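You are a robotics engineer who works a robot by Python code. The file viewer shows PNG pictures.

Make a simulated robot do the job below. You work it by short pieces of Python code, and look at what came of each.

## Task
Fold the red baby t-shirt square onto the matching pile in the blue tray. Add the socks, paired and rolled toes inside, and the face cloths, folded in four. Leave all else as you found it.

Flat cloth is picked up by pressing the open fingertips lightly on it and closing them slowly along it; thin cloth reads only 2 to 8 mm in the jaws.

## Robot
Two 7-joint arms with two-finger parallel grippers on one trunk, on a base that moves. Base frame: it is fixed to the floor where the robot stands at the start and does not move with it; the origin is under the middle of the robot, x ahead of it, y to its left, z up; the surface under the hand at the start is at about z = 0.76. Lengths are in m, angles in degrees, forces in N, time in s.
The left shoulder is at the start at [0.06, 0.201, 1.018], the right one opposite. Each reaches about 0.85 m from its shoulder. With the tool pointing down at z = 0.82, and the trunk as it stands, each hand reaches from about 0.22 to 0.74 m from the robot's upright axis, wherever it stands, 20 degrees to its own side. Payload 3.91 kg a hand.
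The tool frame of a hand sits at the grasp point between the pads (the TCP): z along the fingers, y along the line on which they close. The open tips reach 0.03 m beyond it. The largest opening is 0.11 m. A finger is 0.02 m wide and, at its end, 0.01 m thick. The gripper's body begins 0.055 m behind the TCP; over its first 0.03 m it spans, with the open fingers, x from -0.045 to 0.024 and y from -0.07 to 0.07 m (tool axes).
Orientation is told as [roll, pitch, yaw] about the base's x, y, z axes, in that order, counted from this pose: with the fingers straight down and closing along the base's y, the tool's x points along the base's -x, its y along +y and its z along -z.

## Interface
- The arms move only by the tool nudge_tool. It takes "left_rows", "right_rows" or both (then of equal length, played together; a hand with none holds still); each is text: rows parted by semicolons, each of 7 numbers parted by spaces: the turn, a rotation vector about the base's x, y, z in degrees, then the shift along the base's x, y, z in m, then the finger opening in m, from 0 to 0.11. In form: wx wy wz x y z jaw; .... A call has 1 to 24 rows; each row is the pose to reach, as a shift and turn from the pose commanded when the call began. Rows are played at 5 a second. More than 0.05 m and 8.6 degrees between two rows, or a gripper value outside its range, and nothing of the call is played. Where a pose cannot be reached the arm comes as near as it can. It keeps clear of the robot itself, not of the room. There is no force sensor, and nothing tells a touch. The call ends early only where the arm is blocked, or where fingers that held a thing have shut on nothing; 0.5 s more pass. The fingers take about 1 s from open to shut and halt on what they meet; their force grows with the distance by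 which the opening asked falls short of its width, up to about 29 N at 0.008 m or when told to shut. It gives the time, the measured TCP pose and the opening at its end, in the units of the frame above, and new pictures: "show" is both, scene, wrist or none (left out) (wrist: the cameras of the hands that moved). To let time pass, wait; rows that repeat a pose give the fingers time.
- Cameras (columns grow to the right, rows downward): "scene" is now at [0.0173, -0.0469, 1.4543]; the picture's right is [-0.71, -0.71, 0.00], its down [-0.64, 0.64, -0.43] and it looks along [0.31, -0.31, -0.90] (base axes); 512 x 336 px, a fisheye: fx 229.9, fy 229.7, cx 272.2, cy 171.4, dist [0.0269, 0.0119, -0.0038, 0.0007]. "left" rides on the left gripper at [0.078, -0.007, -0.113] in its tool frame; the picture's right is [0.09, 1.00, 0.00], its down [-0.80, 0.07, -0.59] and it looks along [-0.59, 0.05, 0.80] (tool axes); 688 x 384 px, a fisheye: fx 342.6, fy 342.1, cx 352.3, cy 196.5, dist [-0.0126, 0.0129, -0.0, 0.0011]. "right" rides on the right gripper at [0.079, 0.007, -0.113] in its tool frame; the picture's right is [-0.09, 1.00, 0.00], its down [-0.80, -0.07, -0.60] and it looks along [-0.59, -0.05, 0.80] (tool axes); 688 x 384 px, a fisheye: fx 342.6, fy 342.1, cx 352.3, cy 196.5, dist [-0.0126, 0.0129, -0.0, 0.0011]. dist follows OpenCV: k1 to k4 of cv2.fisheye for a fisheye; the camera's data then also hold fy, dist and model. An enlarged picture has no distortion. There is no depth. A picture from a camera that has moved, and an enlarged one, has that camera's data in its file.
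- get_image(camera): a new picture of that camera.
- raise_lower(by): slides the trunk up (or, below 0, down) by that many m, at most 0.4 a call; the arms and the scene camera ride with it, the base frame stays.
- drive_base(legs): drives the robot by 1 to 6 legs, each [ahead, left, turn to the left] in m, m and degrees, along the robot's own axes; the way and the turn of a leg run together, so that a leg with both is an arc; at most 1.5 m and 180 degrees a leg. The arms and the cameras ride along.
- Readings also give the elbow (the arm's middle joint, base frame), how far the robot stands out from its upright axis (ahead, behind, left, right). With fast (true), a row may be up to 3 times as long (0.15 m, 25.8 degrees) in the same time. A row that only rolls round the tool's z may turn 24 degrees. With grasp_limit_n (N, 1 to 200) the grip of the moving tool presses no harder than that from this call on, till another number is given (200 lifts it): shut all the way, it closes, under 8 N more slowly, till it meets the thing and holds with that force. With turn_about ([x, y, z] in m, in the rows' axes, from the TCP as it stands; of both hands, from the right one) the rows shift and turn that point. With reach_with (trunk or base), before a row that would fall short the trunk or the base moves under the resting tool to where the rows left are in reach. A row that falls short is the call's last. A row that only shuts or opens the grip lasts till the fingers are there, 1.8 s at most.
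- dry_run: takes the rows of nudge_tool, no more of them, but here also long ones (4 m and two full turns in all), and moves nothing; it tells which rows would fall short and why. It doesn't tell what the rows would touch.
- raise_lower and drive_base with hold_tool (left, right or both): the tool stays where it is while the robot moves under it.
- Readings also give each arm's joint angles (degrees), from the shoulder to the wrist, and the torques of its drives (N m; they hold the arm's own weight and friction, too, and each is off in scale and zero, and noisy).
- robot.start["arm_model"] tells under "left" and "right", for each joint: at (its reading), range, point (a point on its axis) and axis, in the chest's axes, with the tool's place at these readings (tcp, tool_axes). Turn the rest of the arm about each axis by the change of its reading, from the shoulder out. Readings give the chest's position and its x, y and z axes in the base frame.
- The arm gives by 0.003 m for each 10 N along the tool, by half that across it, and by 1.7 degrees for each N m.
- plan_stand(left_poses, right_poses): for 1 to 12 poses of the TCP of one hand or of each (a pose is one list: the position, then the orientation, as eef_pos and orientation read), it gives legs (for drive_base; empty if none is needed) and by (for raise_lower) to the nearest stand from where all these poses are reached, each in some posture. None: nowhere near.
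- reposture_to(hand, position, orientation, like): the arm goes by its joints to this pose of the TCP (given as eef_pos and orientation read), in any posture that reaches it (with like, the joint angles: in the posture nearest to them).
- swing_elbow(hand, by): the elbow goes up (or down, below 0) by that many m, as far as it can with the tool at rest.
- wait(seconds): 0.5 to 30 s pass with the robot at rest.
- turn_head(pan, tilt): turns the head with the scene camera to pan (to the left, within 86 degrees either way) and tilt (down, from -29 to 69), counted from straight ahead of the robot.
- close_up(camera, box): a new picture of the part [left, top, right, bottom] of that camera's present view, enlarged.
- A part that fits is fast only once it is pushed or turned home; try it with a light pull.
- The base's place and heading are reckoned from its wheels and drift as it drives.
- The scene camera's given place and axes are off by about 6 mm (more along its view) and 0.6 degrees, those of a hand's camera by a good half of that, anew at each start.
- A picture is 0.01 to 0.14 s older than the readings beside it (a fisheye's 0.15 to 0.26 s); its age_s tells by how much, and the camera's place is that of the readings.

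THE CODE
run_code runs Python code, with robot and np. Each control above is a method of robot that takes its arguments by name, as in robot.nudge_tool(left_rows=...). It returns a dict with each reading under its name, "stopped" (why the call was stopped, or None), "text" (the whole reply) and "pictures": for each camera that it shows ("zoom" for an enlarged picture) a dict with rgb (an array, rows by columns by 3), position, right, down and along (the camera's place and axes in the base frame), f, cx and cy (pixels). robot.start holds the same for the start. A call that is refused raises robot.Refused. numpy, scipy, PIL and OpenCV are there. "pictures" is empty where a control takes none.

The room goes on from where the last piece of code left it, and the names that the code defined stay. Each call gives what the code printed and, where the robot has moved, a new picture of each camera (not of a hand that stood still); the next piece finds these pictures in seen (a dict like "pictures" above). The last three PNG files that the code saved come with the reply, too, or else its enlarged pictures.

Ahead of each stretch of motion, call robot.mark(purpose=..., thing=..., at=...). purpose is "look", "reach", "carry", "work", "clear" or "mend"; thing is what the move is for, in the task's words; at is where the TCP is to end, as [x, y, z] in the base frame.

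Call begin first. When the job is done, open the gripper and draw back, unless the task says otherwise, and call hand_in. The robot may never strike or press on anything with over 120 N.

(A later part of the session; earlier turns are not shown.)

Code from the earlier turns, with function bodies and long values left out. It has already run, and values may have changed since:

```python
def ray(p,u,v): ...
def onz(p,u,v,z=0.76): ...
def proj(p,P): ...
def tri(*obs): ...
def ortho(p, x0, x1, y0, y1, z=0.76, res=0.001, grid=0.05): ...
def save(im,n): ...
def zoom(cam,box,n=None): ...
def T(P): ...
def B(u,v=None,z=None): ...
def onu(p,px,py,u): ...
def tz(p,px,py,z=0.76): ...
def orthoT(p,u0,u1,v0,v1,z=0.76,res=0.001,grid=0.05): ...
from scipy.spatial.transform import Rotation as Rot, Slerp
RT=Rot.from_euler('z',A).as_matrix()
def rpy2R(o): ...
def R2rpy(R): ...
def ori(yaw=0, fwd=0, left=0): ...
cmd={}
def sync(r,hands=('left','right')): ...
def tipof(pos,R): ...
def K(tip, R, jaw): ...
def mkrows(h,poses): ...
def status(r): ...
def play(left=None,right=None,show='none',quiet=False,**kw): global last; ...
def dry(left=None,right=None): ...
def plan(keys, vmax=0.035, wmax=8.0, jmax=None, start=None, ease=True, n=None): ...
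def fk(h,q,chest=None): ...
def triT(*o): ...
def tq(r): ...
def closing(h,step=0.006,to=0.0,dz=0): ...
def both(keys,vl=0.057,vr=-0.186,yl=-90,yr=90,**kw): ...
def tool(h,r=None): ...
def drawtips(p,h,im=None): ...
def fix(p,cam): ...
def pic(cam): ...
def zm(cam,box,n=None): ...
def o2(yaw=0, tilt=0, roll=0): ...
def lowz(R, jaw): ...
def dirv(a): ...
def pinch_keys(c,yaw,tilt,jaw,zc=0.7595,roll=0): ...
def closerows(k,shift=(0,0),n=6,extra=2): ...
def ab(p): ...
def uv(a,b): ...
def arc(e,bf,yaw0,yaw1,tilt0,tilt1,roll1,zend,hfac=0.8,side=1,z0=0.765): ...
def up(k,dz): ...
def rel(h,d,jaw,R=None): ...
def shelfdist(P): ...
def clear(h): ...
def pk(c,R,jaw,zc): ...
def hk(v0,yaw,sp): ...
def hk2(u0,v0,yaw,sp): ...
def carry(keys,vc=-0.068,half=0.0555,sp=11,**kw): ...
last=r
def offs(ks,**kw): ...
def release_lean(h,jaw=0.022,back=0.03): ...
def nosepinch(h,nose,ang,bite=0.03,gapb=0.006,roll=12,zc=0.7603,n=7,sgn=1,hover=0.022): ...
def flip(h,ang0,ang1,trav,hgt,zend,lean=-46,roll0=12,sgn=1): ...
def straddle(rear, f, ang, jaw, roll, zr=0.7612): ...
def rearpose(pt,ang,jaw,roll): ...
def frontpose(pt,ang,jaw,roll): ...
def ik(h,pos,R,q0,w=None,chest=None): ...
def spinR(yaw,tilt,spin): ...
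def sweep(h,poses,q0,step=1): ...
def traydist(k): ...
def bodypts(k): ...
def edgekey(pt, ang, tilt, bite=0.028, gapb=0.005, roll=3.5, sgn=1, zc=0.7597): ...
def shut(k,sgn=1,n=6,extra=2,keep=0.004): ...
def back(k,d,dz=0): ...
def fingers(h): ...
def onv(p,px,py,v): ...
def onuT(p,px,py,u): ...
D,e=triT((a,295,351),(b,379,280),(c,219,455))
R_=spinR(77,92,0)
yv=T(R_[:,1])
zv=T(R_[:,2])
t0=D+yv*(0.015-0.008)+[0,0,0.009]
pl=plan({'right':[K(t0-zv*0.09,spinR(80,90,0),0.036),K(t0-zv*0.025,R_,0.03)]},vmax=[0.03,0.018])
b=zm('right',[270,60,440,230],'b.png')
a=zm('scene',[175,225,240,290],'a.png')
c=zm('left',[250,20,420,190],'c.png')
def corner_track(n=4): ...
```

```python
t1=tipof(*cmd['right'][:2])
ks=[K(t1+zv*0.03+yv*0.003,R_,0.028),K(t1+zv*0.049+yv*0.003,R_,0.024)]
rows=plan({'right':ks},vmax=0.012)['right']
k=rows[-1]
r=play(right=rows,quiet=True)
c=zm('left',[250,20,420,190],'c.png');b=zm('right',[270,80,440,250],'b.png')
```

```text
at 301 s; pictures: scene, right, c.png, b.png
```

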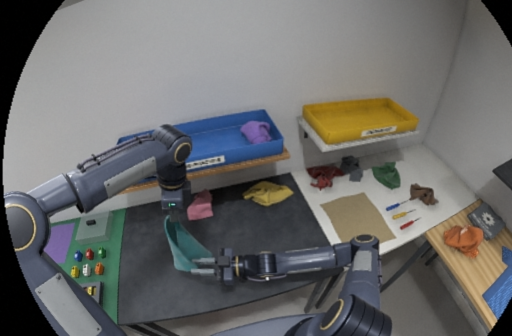

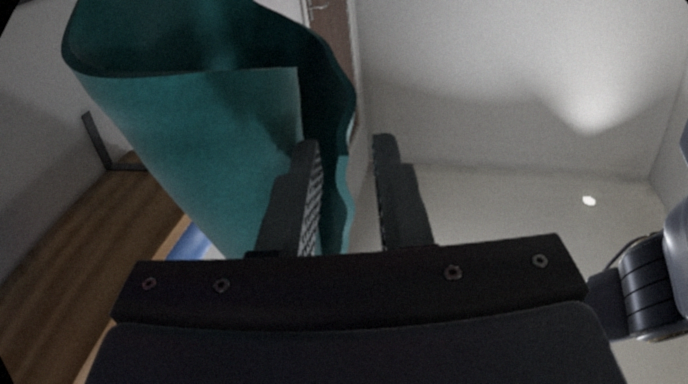

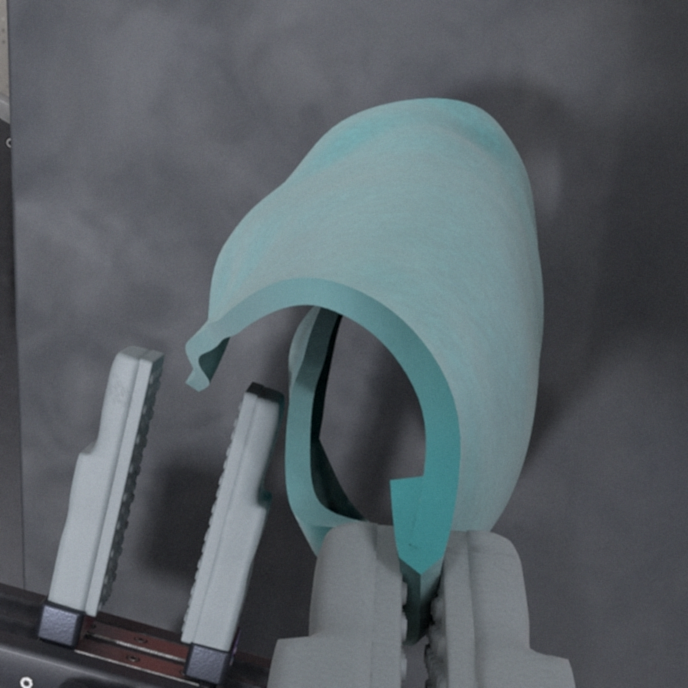

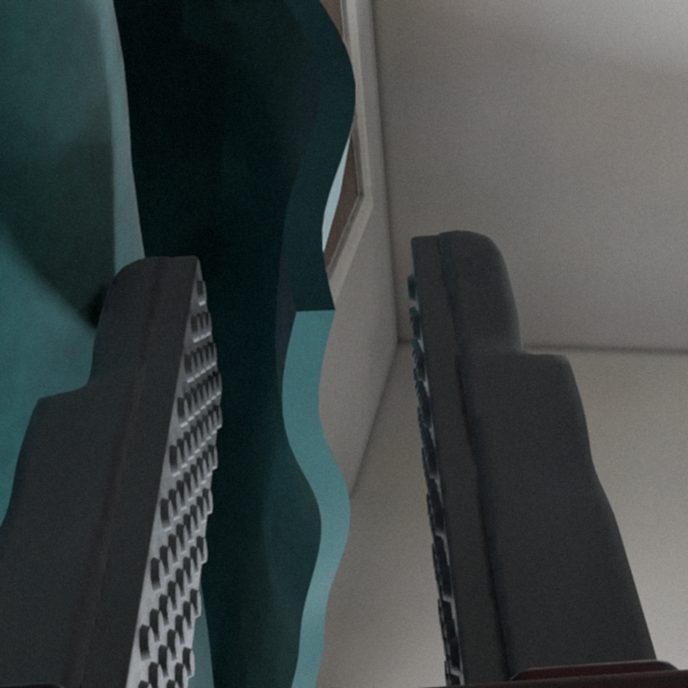

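```python
t1=tipof(*cmd['right'][:2])
rows=[K(t1+zv*d+[0,0,-0.001],R_,j) for d,j in ((0.005,0.024),(0.010,0.02),(0.013,0.014),(0.0135,0.007),(0.014,0.0),(0.014,0))]
r=play(right=rows)
c=zm('left',[250,20,420,190],'c.png');b=zm('right',[270,80,440,250],'b.png');a=zm('scene',[165,215,235,285],'a.png')
```

```text
t=302.8 stopped=None
 left tip [ 0.4503 -0.1894  1.1202] err [0.2 0.6 0.2] rot 0.1 gap 0.0036 elbow [ 0.24 -0.02  1.41] q [ -6  34  34  87 -45  90 -41]
 right tip [ 0.3999 -0.17    0.9357] err [ 0.4  1.  -0.4] rot 0.3 gap 0.0030 elbow [ 0.26 -0.7   0.96] q [  50  108   55  110   31    8 -158]
at 303 s; pictures: scene, right, c.png, b.png, a.png
```

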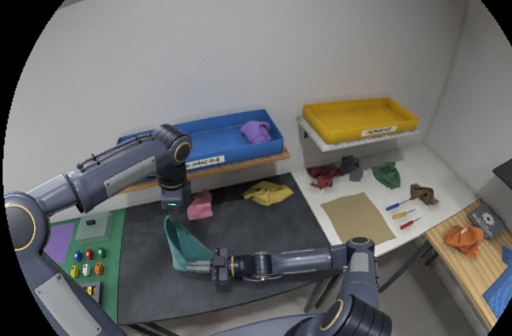

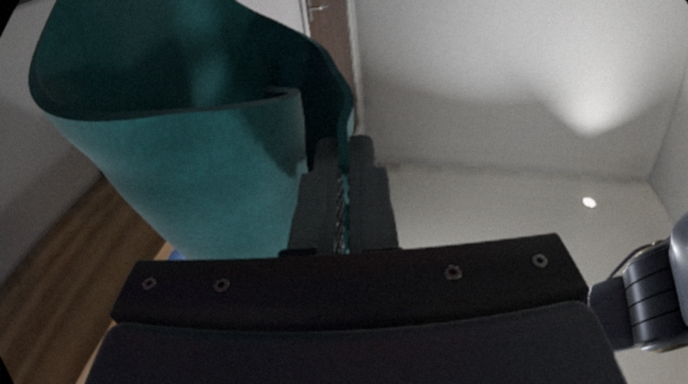

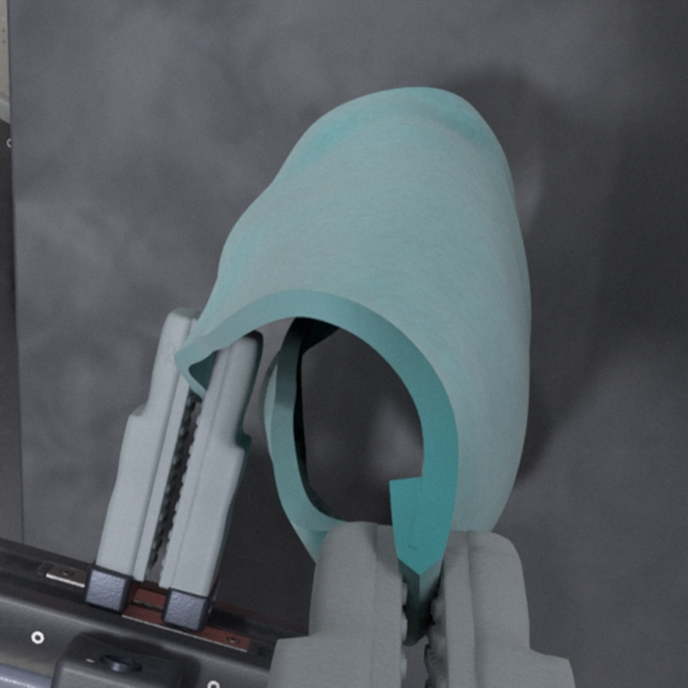

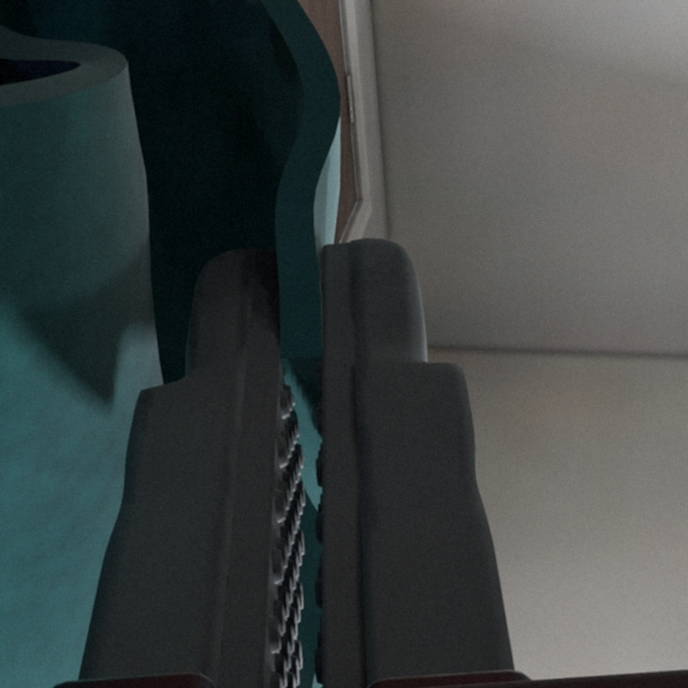

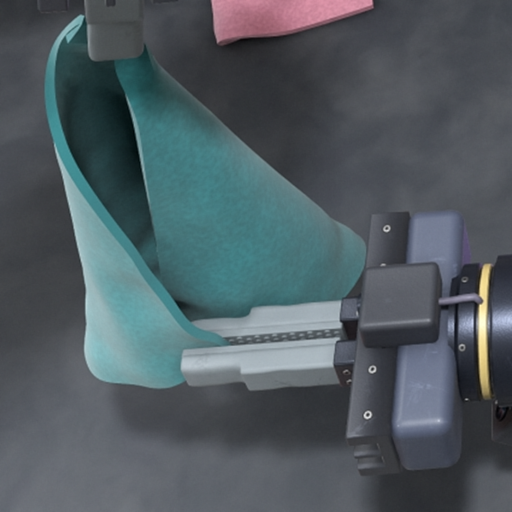

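```python
robot.mark(purpose='work',thing='teal face cloth: spread by two corners',at=B(0.45,-0.375,1.06).tolist())
kl=[K((0.45,-0.19,1.11),o2(-40,-15,0),0),K((0.45,-0.195,1.09),o2(25,-22,0),0),K((0.45,-0.20,1.058),o2(90,-45,0),0)]
kr=[K((0.39,-0.24,0.95),o2(80,75,0),0),K((0.40,-0.33,0.995),o2(86,48,0),0),K((0.45,-0.375,1.05),o2(90,22,0),0)]
pl=plan({'left':kl,'right':kr},vmax=0.03,wmax=8.3)
print([round(float(np.linalg.norm(tipof(*l[:2])-tipof(*r_[:2]))),3) for l,r_ in zip(pl['left'],pl['right'])])
r=dry(**pl)
q=sweep('left',pl['left'],last['left_joint angles'],4)
q=sweep('right',pl['right'],last['right_joint angles'],4)
```

```text
[0.19, 0.188, 0.186, 0.183, 0.181, 0.179, 0.178, 0.176, 0.175, 0.174, 0.173, 0.173, 0.173, 0.173, 0.172, 0.172, 0.172, 0.172, 0.172, 0.172, 0.173, 0.174, 0.175, 0.175]
left hand would fall short: row 24 (row 24: joint 7 at its end (1 is at the shoulder); short by 0.0 m and 36.0 degrees; another posture of the arm reaches the last pose; with reach_with the robot looks for a place from which the rows are in reach)
0 [-6, 35, 33, 86, -44, 91, -37] 0.0 elbow [0.25, -0.02, 1.4] wr [0.46, -0.25, 1.35]
4 [-8, 37, 27, 81, -37, 94, -11] 0.0 elbow [0.26, -0.03, 1.4] wr [0.48, -0.24, 1.34]
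8 [-8, 39, 22, 76, -27, 94, 13] 0.0 elbow [0.27, -0.04, 1.39] wr [0.51, -0.22, 1.33]
12 [-6, 39, 16, 76, -17, 92, 38] 0.0 elbow [0.27, -0.03, 1.39] wr [0.53, -0.18, 1.31]
16 [-1, 36, 12, 81, -3, 83, 56] 0.0 elbow [0.25, -0.01, 1.4] wr [0.53, -0.12, 1.29]
20 [7, 31, 10, 92, 14, 67, 67] 0.0 elbow [0.23, 0.02, 1.4] wr [0.49, -0.06, 1.25]
23 [12, 27, 9, 102, 25, 55, 71] 0.0 elbow [0.21, 0.04, 1.41] wr [0.45, -0.03, 1.23]
0 [50, 106, 54, 111, 32, 7, -158] 0.0 elbow [0.26, -0.7, 0.96] wr [0.34, -0.4, 0.93]
4 [48, 88, 52, 118, 36, 5, -150] 0.0 elbow [0.28, -0.74, 1.06] wr [0.35, -0.45, 0.98]
8 [41, 64, 46, 122, 41, 11, -140] 0.0 elbow [0.28, -0.74, 1.21] wr [0.36, -0.48, 1.05]
12 [27, 41, 32, 120, 36, 24, -122] 0.0 elbow [0.25, -0.68, 1.34] wr [0.38, -0.5, 1.12]
16 [11, 30, 18, 116, 23, 34, -103] 0.0 elbow [0.22, -0.63, 1.4] wr [0.4, -0.5, 1.18]
20 [-1, 27, 9, 107, 8, 45, -86] 0.0 elbow [0.21, -0.6, 1.42] wr [0.43, -0.48, 1.24]
23 [-8, 28, 5, 100, -1, 52, -78] 0.0 elbow [0.21, -0.58, 1.43] wr [0.45, -0.46, 1.27]
at 303 s; pictures: scene
```

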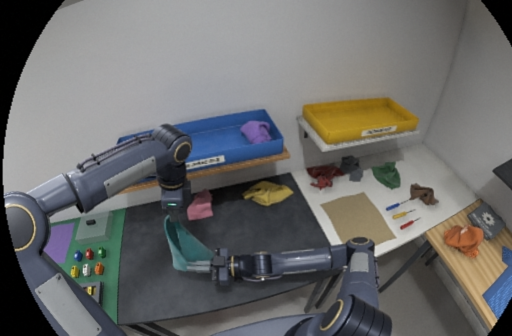

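```python
kl[-1]=K((0.45,-0.20,1.058),o2(87,-45,0),0)
pl=plan({'left':kl,'right':kr},vmax=0.03,wmax=8.3)
r=dry(**pl)
if 'every row' in r['text']:
    r=play(**pl)
    a=zm('scene',[160,195,270,305],'a.png')
```

```text
every row is in reach
t=308.2 stopped=None
 left tip [ 0.4501 -0.1981  1.0583] err [-0.1  1.9  0.3] rot 0.3 gap 0.0034 elbow [0.21 0.04 1.4 ] q [ 13  28  11 101  24  57  70]
 right tip [ 0.4503 -0.3741  1.0496] err [ 0.3  1.  -0.4] rot 0.2 gap 0.0028 elbow [ 0.21 -0.58  1.43] q [ -9  28   4 100   0  52 -78]
at 308 s; pictures: scene, right, left, a.png
```

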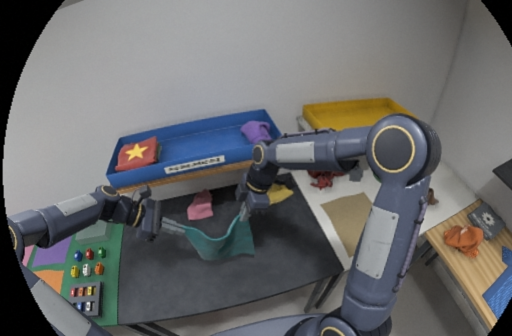

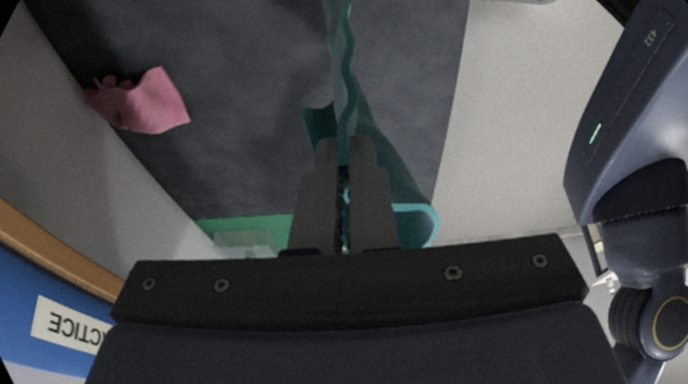

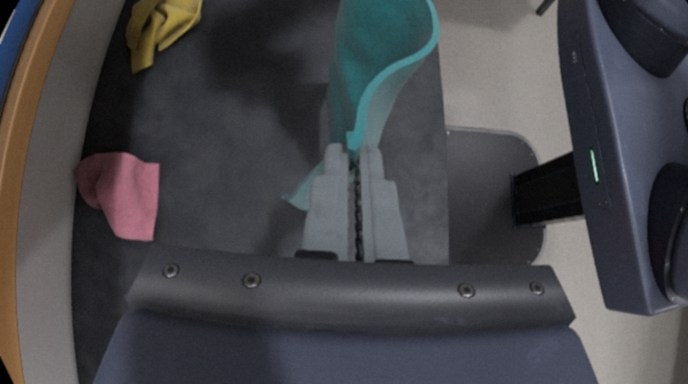

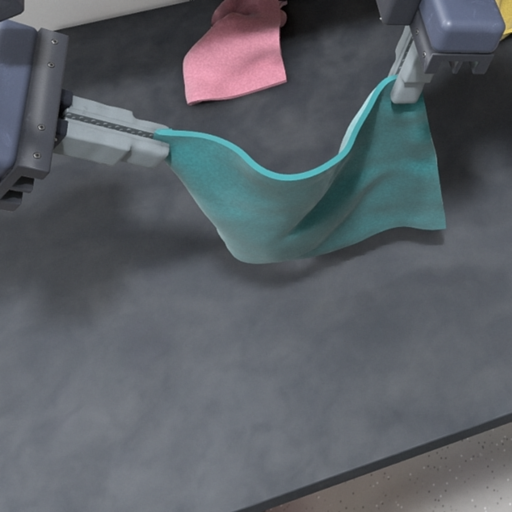

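```python
pl_=pic('left');pr_=pic('right')
ap,e=triT((a,295,178),(pl_,436,28));print(ap,e)
pts=[onuT(a,*p_,u) for p_,u in (((160,131),.45),((205,136),.443),((240,152),.425),((265,172),.408),((295,178),ap[0]),((330,163),.408),((348,146),.42),((365,112),.44),((392,78),.45))]
pts=np.array(pts);print(pts.round(3),np.linalg.norm(np.diff(pts,axis=0),axis=1).sum())
print('bottom right',onuT(a,444,228,.45),'bottom left',tz(pl_,282,197,.83),tz(pl_,282,197,.81))
```

```text
[ 0.4021 -0.2874  1.0532] [0.0004, 0.0004]
[[ 0.45  -0.204  1.084]
 [ 0.443 -0.232  1.074]
 [ 0.425 -0.254  1.069]
 [ 0.408 -0.269  1.062]
 [ 0.402 -0.288  1.054]
 [ 0.408 -0.313  1.051]
 [ 0.42  -0.328  1.048]
 [ 0.44  -0.346  1.056]
 [ 0.45  -0.371  1.076]] 0.2117726906733393
bottom right [ 0.45   -0.3986  0.8264] bottom left [ 0.5181 -0.2166  0.83  ] [ 0.5211 -0.2195  0.81  ]
at 310 s; pictures: none, as the robot has not moved
```

```python
def lean(R,f): return RT@Rot.from_euler('y',-f,degrees=True).as_matrix()@RT.T@R
def two(keys,vc,half,Rl,Rr,dzl=0,dzr=0,**kw):
    # keys: (u,z,lean); Rl,Rr: one matrix or one for each key
    n=len(keys);Rl=Rl if isinstance(Rl,list) else [Rl]*n;Rr=Rr if isinstance(Rr,list) else [Rr]*n
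    return plan({'left':[K((u,vc+half,z+dzl),lean(R,f),0) for (u,z,f),R in zip(keys,Rl)],'right':[K((u,vc-half,z+dzr),lean(R,f),0) for (u,z,f),R in zip(keys,Rr)]},**kw)
pl=two([(0.365,1.005,0)],-0.29,0.1055,o2(90,-45),o2(90,20),dzl=0.006,vmax=0.016)
dry(**pl);r=play(**pl)
a=zm('scene',[165,215,275,325],'a.png')
```

```text
every row is in reach
t=312.5 stopped=None
 left tip [ 0.3645 -0.1838  1.0113] err [-0.4  0.7  0.3] rot 0.2 gap 0.0034 elbow [0.17 0.05 1.42] q [ 21  22  11 121  29  46  58]
 right tip [ 0.3653 -0.3939  1.0044] err [ 0.4  1.6 -0.6] rot 0.3 gap 0.0028 elbow [ 0.17 -0.59  1.44] q [ -8  21   3 120  -2  39 -78]
at 313 s; pictures: scene, right, left, a.png
```

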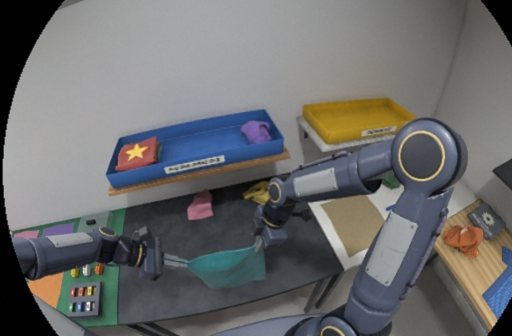

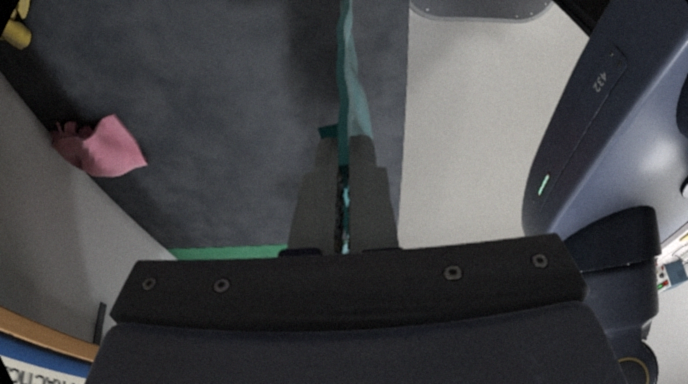

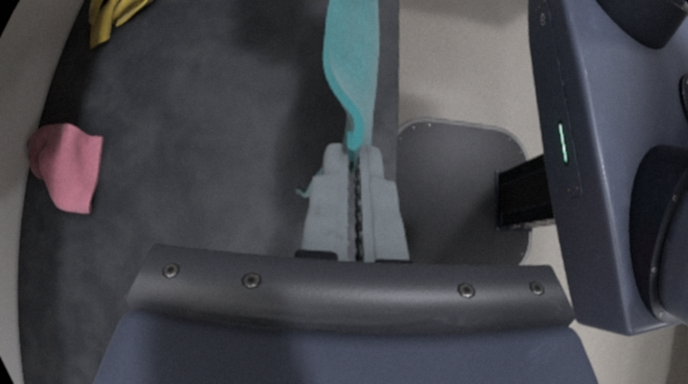

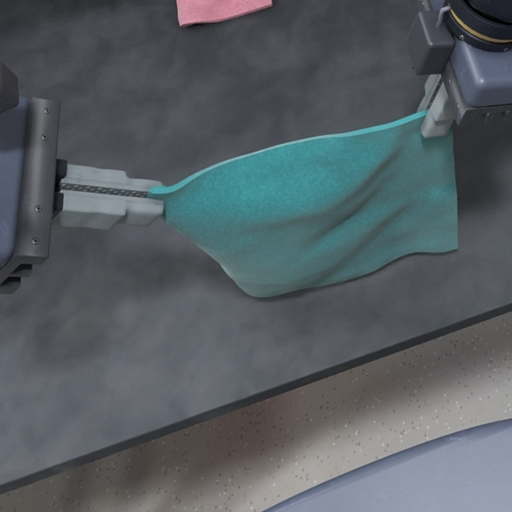

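```python
robot.mark(purpose='work',thing='teal face cloth: lay down and fold in half',at=B(0.535,-0.395,0.90).tolist())
ks=[(0.385,0.99,0),(0.44,0.962,0),(0.50,0.915,0),(0.54,0.875,0)]
pl=two(ks,-0.29,0.106,[o2(90,-56),o2(90,-62),o2(90,-62),o2(90,-60)],o2(90,16),dzl=0.006,vmax=0.017)
dry(**pl);r=play(**pl);print(clear('left'),clear('right'))
a=zm('scene',[165,205,275,315],'a.png')
```

```text
every row is in reach
t=316.9 stopped=None
 left tip [ 0.5397 -0.1831  0.8809] err [-0.3  0.9 -0.1] rot 0.2 gap 0.0036 elbow [0.33 0.07 1.23] q [25 65 11 75 32 59 49]
 right tip [ 0.54   -0.3954  0.8749] err [ 0.   0.5 -0.1] rot 0.2 gap 0.0028 elbow [ 0.33 -0.55  1.32] q [ -3  56   0  83  -6  41 -83]
0.126 0.089
at 317 s; pictures: scene, right, left, a.png
```

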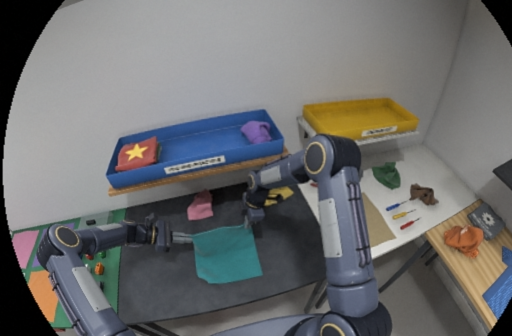

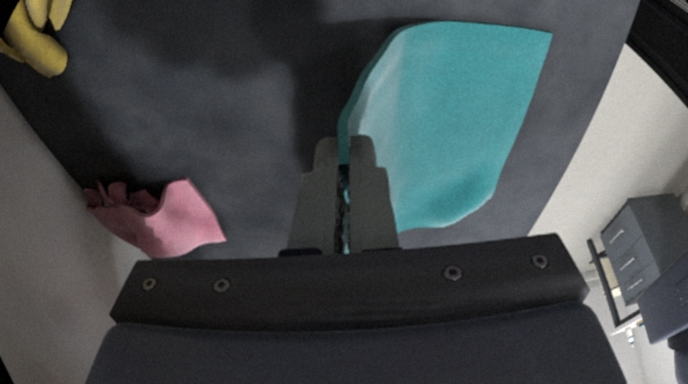

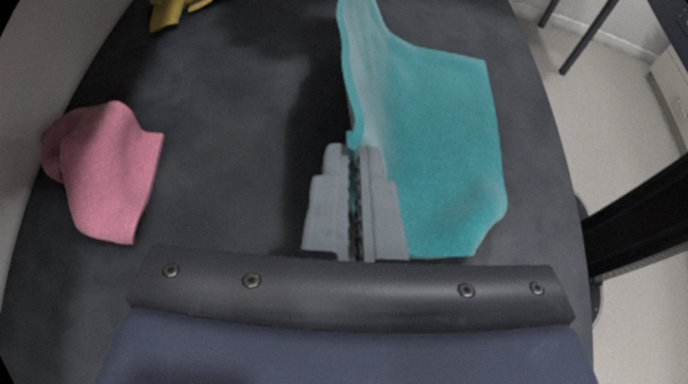

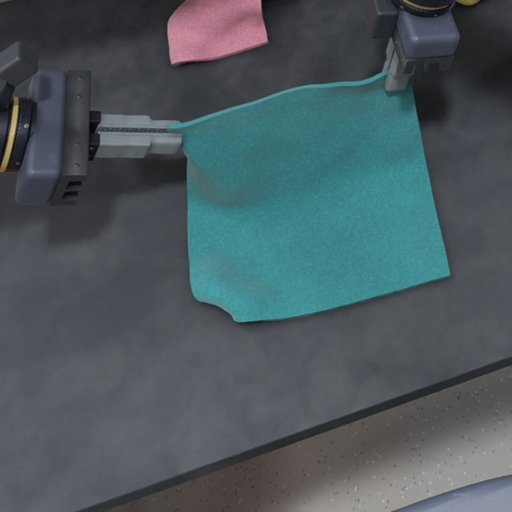

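```python
b=zm('left',[400,150,530,280],'b.png');c=zm('right',[410,140,530,260],'c.png')
for n,p_ in dict(nr=(451,275),t1=(237,321),t2=(193,297),lmid=(187,230),rmid=(436,200)).items(): print(n,tz(a,*p_,.764).round(3))
```

```text
nr [ 0.382 -0.408  0.764]
t1 [ 0.405 -0.202  0.764]
t2 [ 0.44  -0.163  0.764]
lmid [ 0.511 -0.162  0.764]
rmid [ 0.462 -0.415  0.764]
at 317 s; pictures: b.png, c.png
```

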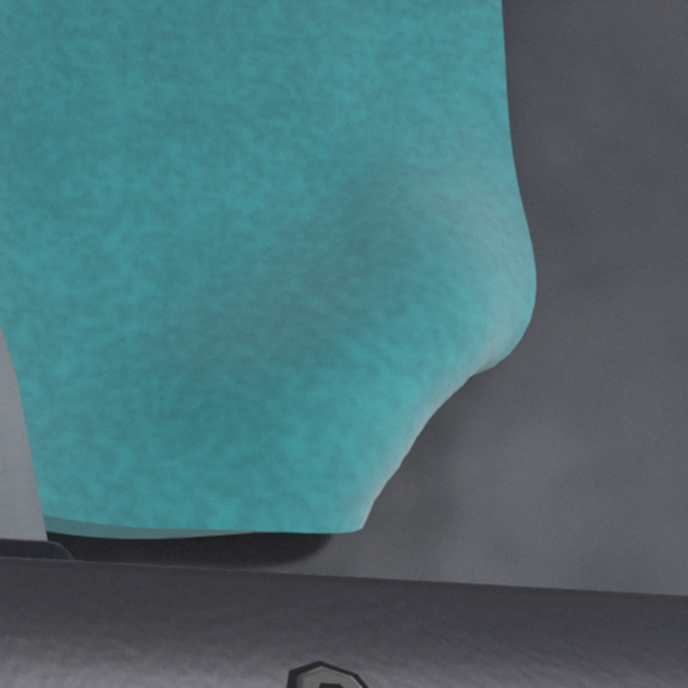

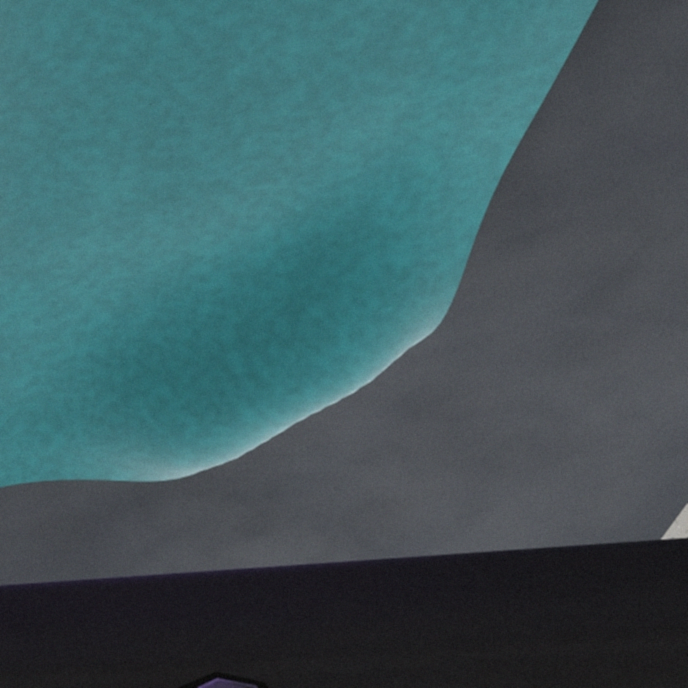

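```python
robot.mark(purpose='mend',thing='teal face cloth: drag the tucked corner out',at=B(0.62,-0.43,0.90).tolist())
pl=two([(0.622,0.872,26)],-0.325,0.106,o2(90,-58),o2(90,16),dzl=0.006,vmax=0.016)
dry(**pl);r=play(**pl);print(clear('left'),clear('right'))
a=zm('scene',[175,185,285,295],'a.png')
```

```text
every row is in reach
t=319.0 stopped=None
 left tip [ 0.6222 -0.2182  0.8783] err [0.3 0.9 0.3] rot 0.3 gap 0.0034 elbow [0.35 0.06 1.2 ] q [25 71 20 69 34 46 29]
 right tip [ 0.6221 -0.4303  0.8716] err [ 0.2  0.8 -0.3] rot 0.3 gap 0.0028 elbow [ 0.33 -0.58  1.31] q [  2  56   1  87 -11  12 -90]
0.112 0.107
at 319 s; pictures: scene, right, left, a.png
```

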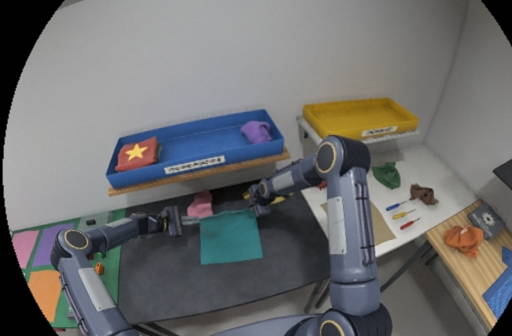

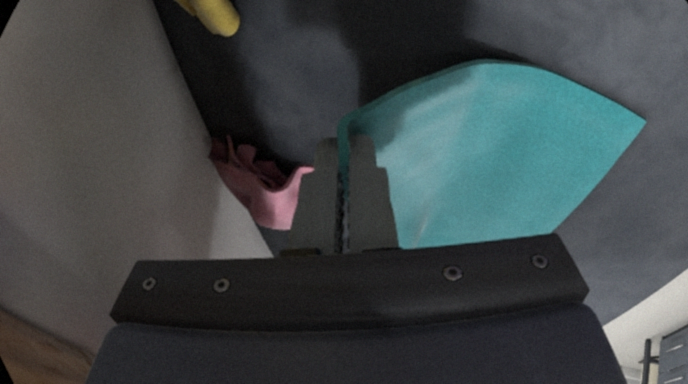

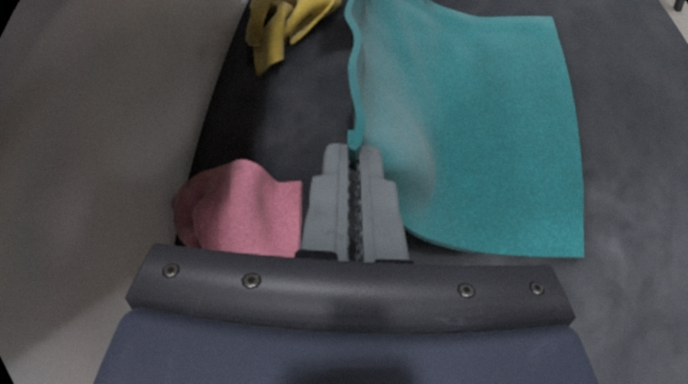

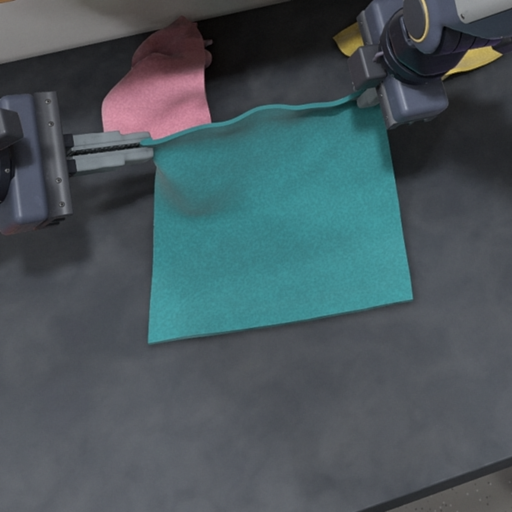

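```python
pl_=pic('left');pr_=pic('right')
print('L',tz(a,149,342,.764),tz(pl_,583,256,.764),'R',tz(a,412,298,.764),tz(pr_,645,121,.764),tz(pl_,551,17,.764))
print('mid',tz(a,280,322,.764),'sides',tz(a,152,270,.764),tz(a,402,235,.764))
b=zm('left',[300,100,400,200],'b.png');c=zm('right',[295,90,395,190],'c.png')
```

```text
L [ 0.4919 -0.1837  0.764 ] [ 0.4908 -0.1883  0.764 ] R [ 0.4565 -0.4298  0.764 ] [ 0.4517 -0.4297  0.764 ] [ 0.4567 -0.4316  0.764 ]
mid [ 0.4727 -0.3037  0.764 ] sides [ 0.5648 -0.192   0.764 ] [ 0.5243 -0.439   0.764 ]
at 319 s; pictures: b.png, c.png
```

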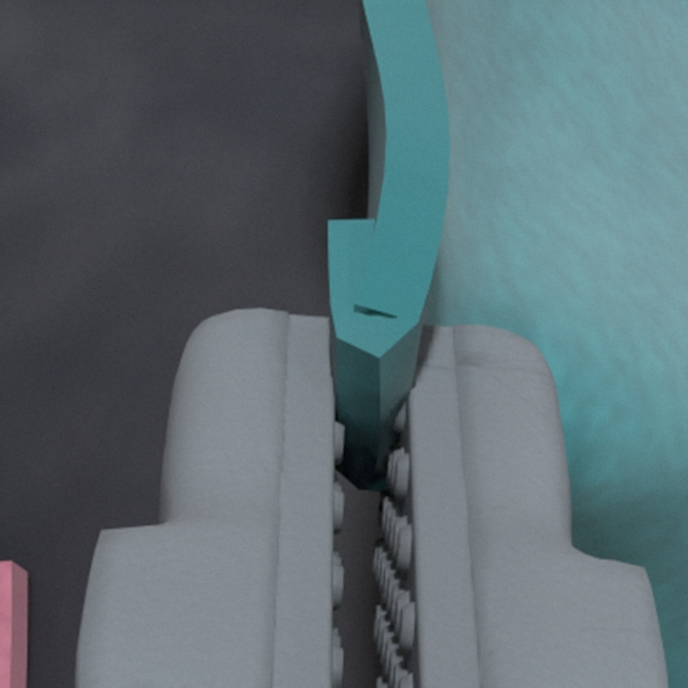

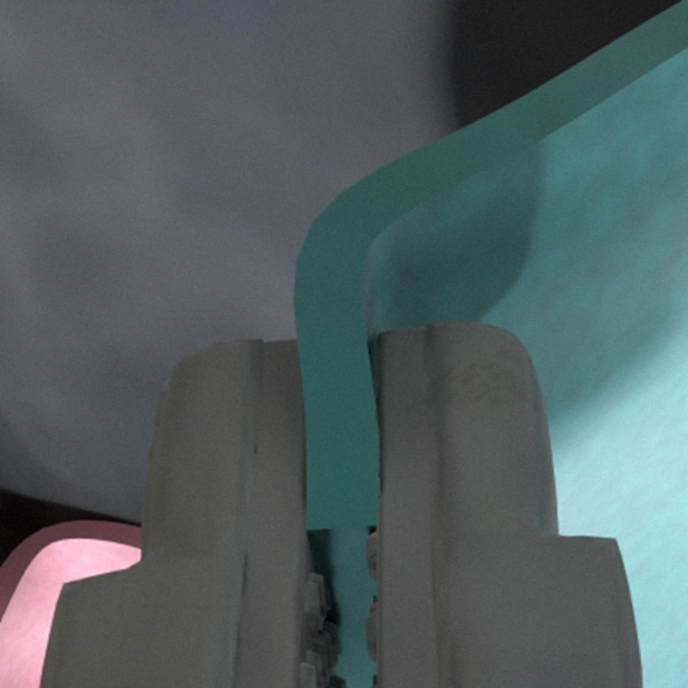

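```python
def yawR(R,a): return RT@Rot.from_euler('z',a,degrees=True).as_matrix()@RT.T@R
def foldkeys(Lc,Rc,keys,offL,offR):
    # Lc,Rc free corners; keys (e1,h,lean,Rl,Rr); off=(distance of the tips from the side edge, flap in the jaws)
    Lc,Rc=np.array(Lc),np.array(Rc);e2=(Lc-Rc)/np.linalg.norm(Lc-Rc);e1=np.array([e2[1],-e2[0]]);an=np.degrees(np.arctan2(e1[1],e1[0]))
    out={'left':[],'right':[]}
    for x,h,f,Rl,Rr in keys:
        for hand,C,s,off,R in (('left',Lc,-1,offL,Rl),('right',Rc,1,offR,Rr)):
            d=off[1]-0.018;fr=np.radians(f);w=np.clip(1-h/0.12,0,1)
            p=C+s*off[0]*e2+e1*(x+d*w)
            out[hand].append(K((*p,0.7605+h-d*(1-w)),yawR(lean(R,f),an),0))
    return out
FK=[(0.11,0.098,30,o2(90,-56),o2(90,16)),(0.074,0.072,36,o2(90,-50),o2(90,14)),(0.047,0.046,40,o2(90,-42),o2(90,12)),(0.031,0.027,42,o2(90,-34),o2(90,10))]
ks=foldkeys((0.491,-0.186),(0.455,-0.430),FK,(0.024,0.011),(0.011,0.02))
for h in ks: print([(tipof(*k[:2]).round(3).tolist(),round(float(bodypts(k)[:,2].min()),3)) for k in ks[h]])
pl=plan(ks,vmax=0.014);r=dry(**pl)
```

```text
[([0.595, -0.226, 0.864], 0.838), ([0.558, -0.22, 0.837], 0.812), ([0.53, -0.216, 0.809], 0.79), ([0.513, -0.213, 0.789], 0.776)]
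[([0.566, -0.435, 0.857], 0.887), ([0.531, -0.43, 0.831], 0.852), ([0.504, -0.426, 0.806], 0.821), ([0.489, -0.424, 0.787], 0.799)]
every row is in reach
at 319 s; pictures: scene
```

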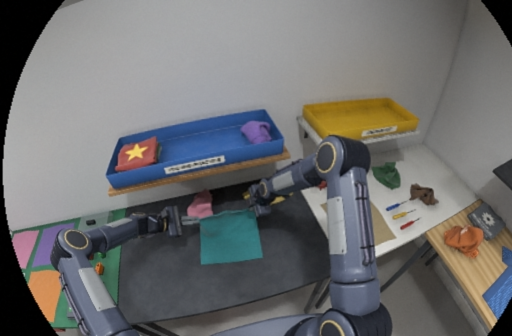

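```python
robot.mark(purpose='work',thing='teal face cloth: fold in half',at=B(0.47,-0.42,0.81).tolist())
r=play(**pl)
a=zm('scene',[185,205,280,300],'a.png');b=zm('left',[230,0,520,260],'b.png');c=zm('right',[200,0,490,260],'c.png')
```

```text
t=322.3 stopped=None
 left tip [ 0.5128 -0.2132  0.7892] err [0.  0.3 0.1] rot 0.3 gap 0.0034 elbow [0.27 0.16 1.11] q [ 50  80  41 104  30  -7 -10]
 right tip [ 0.4889 -0.4233  0.7876] err [0.1 0.7 0.5] rot 0.1 gap 0.0028 elbow [ 0.36 -0.46  1.27] q [-15  71 -16 119   7 -49 -85]
at 322 s; pictures: scene, right, left, a.png, b.png, c.png
```

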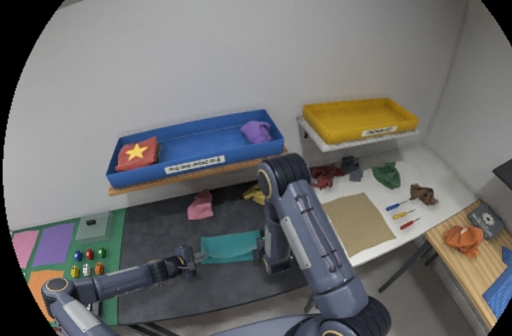

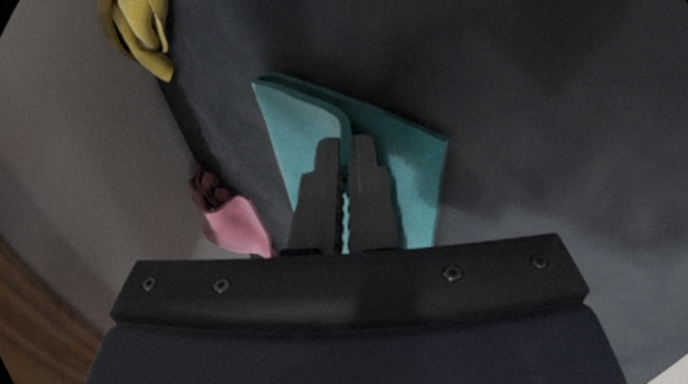

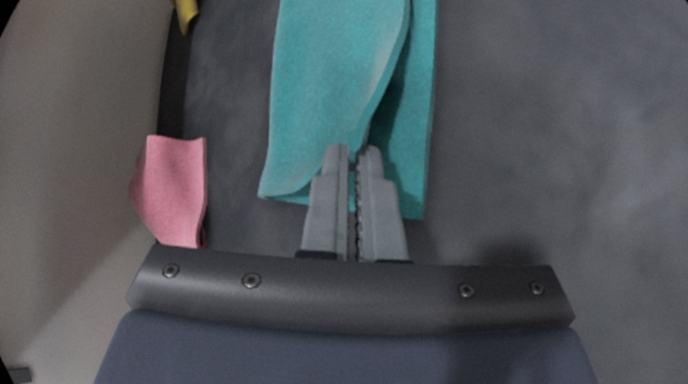

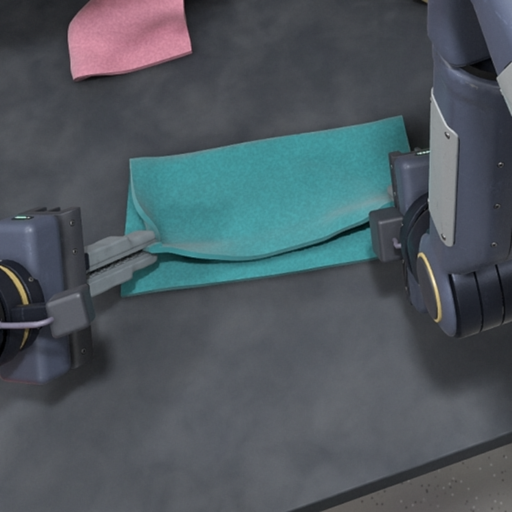

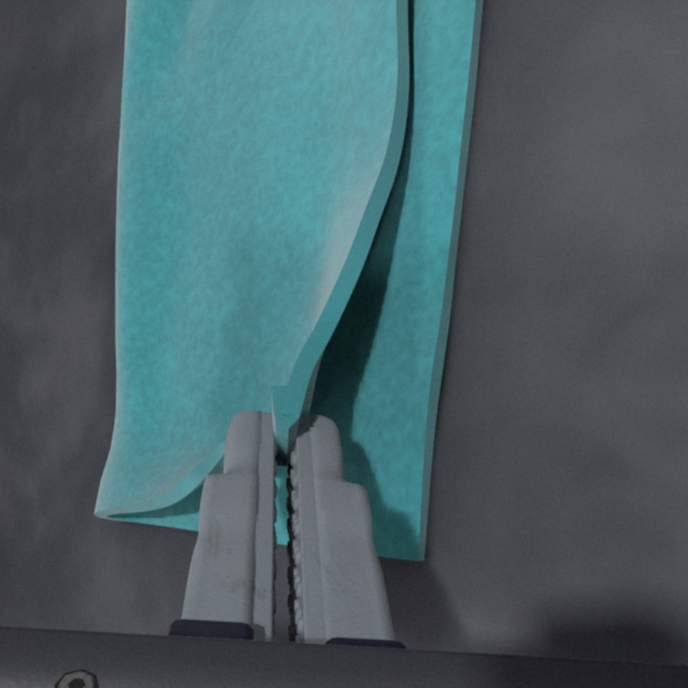

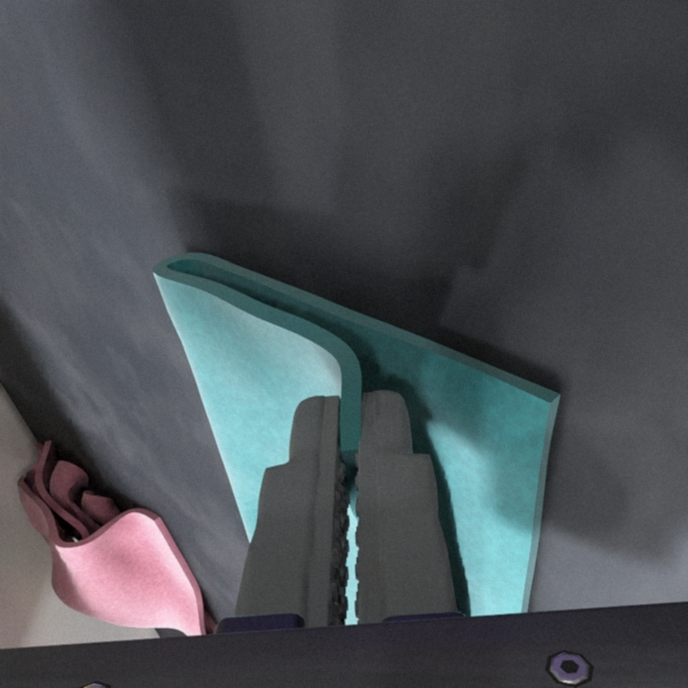

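```python
Lc=tz(b,420,560,.764);Lf=tz(b,95,515,.767);Rc=tz(c,552,402,.764);Rf=tz(c,153,270,.767)
print(Lc,Lf,np.linalg.norm(Lc-Lf),Rc,Rf,np.linalg.norm(Rc-Rf))
print(tz(a,122,294,.764),tz(a,130,159,.768),tz(a,402,116,.768),np.linalg.norm(Lc-Rc))
print('mid',tz(a,260,275,.764),tz(a,255,142,.768),'top edge',tz(a,250,256,.774),triT((a,250,256),(b,400,60)))
```

```text
[ 0.4903 -0.186   0.764 ] [ 0.6203 -0.2054  0.767 ] 0.13147933873895842 [ 0.4483 -0.4285  0.764 ] [ 0.5941 -0.4426  0.767 ] 0.14647701767805568
[ 0.4937 -0.1847  0.764 ] [ 0.6172 -0.2019  0.768 ] [ 0.5836 -0.4516  0.768 ] 0.2460616543998127
mid [ 0.474  -0.2965  0.764 ] [ 0.5992 -0.3139  0.768 ] top edge [ 0.4879 -0.2917  0.774 ] (array([ 0.4764, -0.2926,  0.7924]), [0.0015, 0.0015])
at 322 s; pictures: none, as the robot has not moved
```

```python
ks=foldkeys((0.491,-0.186),(0.452,-0.429),[(0.021,0.018,42,o2(90,-28),o2(90,10))],(0.023,0.011),(0.011,0.017))
for h in ks: print([(tipof(*k[:2]).round(3).tolist(),round(float(bodypts(k)[:,2].min()),3)) for k in ks[h]])
pl=plan(ks,vmax=0.005,ease=False)
def letgo(k,jaw=0.016,d=(0,0,0),bk=0.03):
    p,R,j=k;t=tipof(p,R);y=T(R[:,1]);z=T(R[:,2]);y=y if y[2]>0 else -y;d=np.array(d)
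    t1=t+y*(jaw/2-0.002)
    return [K(t+(t1-t)*0.5,R,jaw*0.5),K(t1,R,jaw),K(t1-z*bk*0.1,R,jaw),K(t1-z*bk*0.35+d*0.35,R,jaw),K(t1-z*bk*0.7+d*0.7,R,jaw+0.002),K(t1-z*bk+d,R,jaw+0.004)]
pl['left']+=letgo(pl['left'][-1],d=(0,0.016,0));pl['right']+=letgo(pl['right'][-1],d=(0,-0.008,0))
robot.mark(purpose='work',thing='teal face cloth: lay the edge down and let go',at=B(0.45,-0.43,0.82).tolist())
r=play(**pl)
a=zm('scene',[185,205,280,300],'a.png');b=zm('left',[230,0,520,260],'b.png');c=zm('right',[200,0,490,260],'c.png')
```

```text
[([0.502, -0.211, 0.78], 0.773)]
[([0.474, -0.421, 0.779], 0.791)]
t=325.0 stopped=None
 left tip [ 0.4909 -0.1785  0.8031] err [-0.3  0.6 -0.1] rot 0.3 gap 0.0204 elbow [0.24 0.18 1.12] q [ 56  76  43 112  28 -14 -10]
 right tip [ 0.4577 -0.4308  0.8049] err [0.1 1.2 0.3] rot 0.3 gap 0.0198 elbow [ 0.36 -0.46  1.28] q [-16  68 -16 126   7 -54 -84]
at 325 s; pictures: scene, right, left, a.png, b.png, c.png
```

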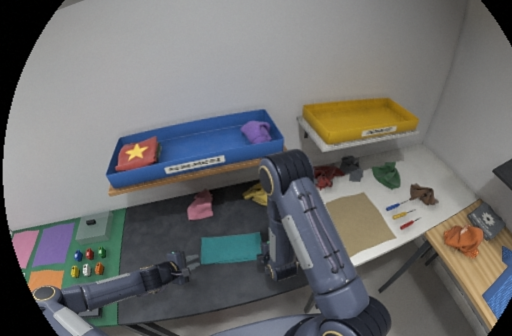

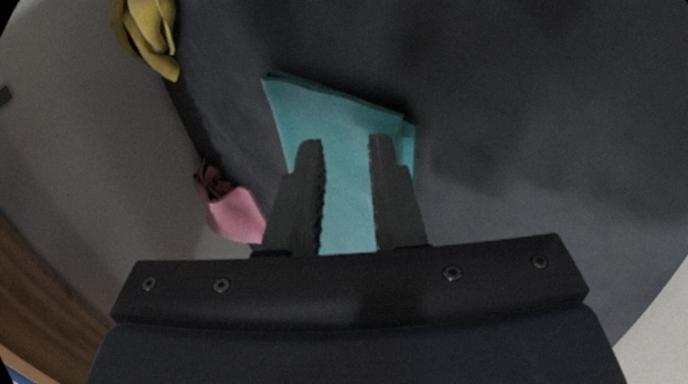

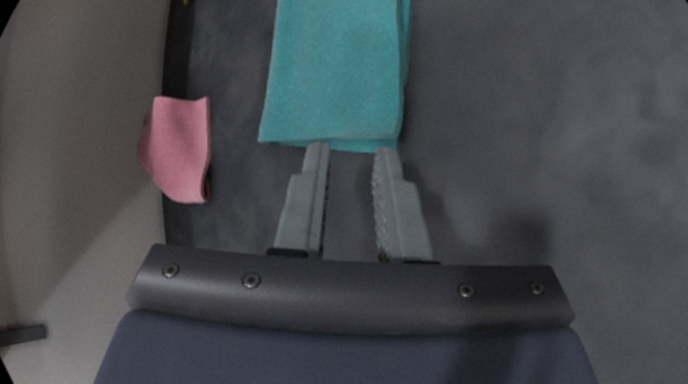

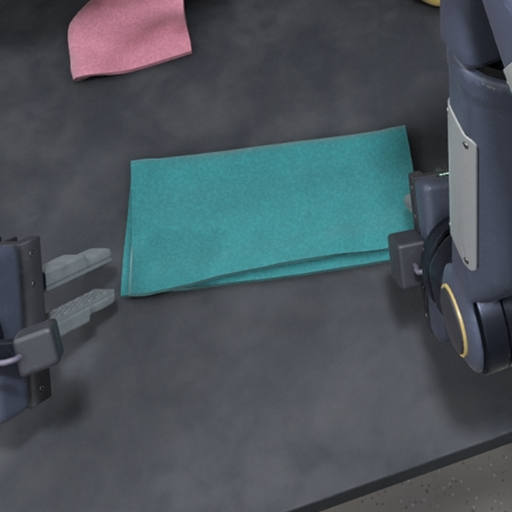

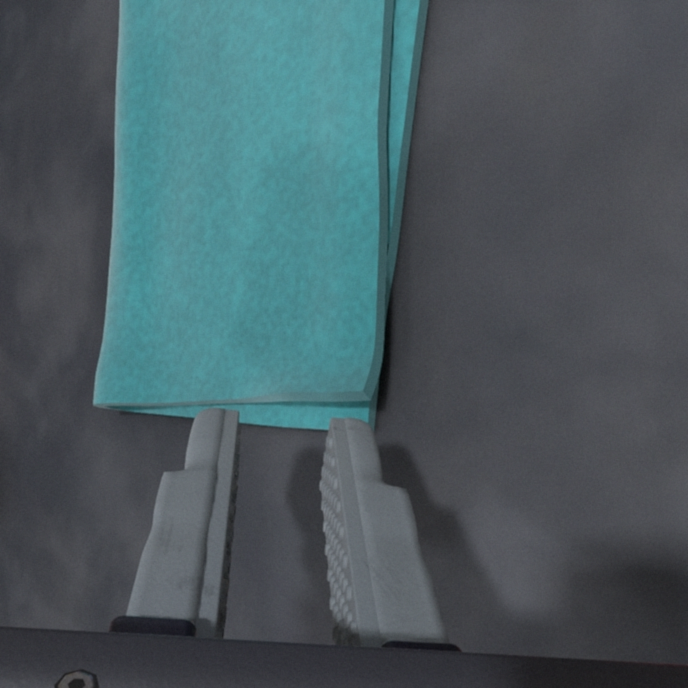

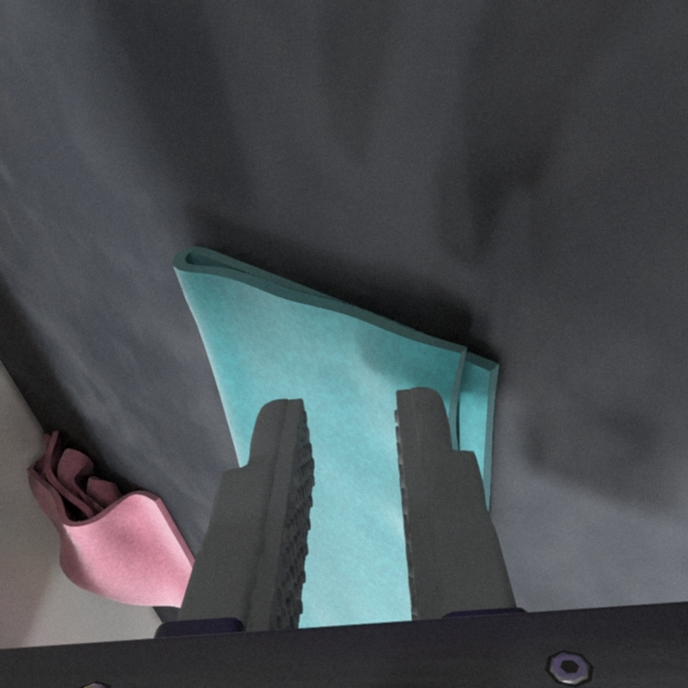

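```python
print(tz(c,497,366,.764),tz(c,465,350,.767),tz(c,175,262,.768),tz(a,406,126,.769),tz(a,122,294,.764),tz(a,131,160,.769))
kE=edgekey((0.513,-0.4375),81,6,bite=0.03,gapb=0.006,roll=6)
robot.mark(purpose='reach',thing='teal face cloth, short end',at=kE[0].tolist())
pl=plan({'right':[K((0.49,-0.44,0.815),o2(35,12,-14),0.03),up(kE,0.016)],'left':[K((0.475,-0.13,0.84),lean(o2(88,-45),22),0.03),K((0.46,-0.08,0.88),o2(90,-62),0.03)]},vmax=0.025)
dry(**pl);r=play(**pl)
c=zm('right',[180,0,520,300],'c.png');print(fingers('right'))
```

```text
[ 0.4435 -0.4294  0.764 ] [ 0.4509 -0.4342  0.767 ] [ 0.5766 -0.446   0.768 ] [ 0.5713 -0.452   0.769 ] [ 0.4936 -0.1845  0.764 ] [ 0.6152 -0.2026  0.769 ]
every row is in reach
t=328.9 stopped=None
 left tip [ 0.4595 -0.0798  0.8806] err [-0.5  0.2  0.6] rot 0.1 gap 0.0294 elbow [0.28 0.12 1.25] q [36 57  5 84 33 68 37]
 right tip [ 0.5247 -0.4261  0.7791] err [-0.   1.3 -0.1] rot 0.3 gap 0.0348 elbow [ 0.33 -0.34  1.26] q [-35  80 -51  90  68  36 -33]
[array([ 0.5123, -0.4416,  0.7763]), array([ 0.5174, -0.4074,  0.7798])]
at 329 s; pictures: scene, right, left, c.png
```

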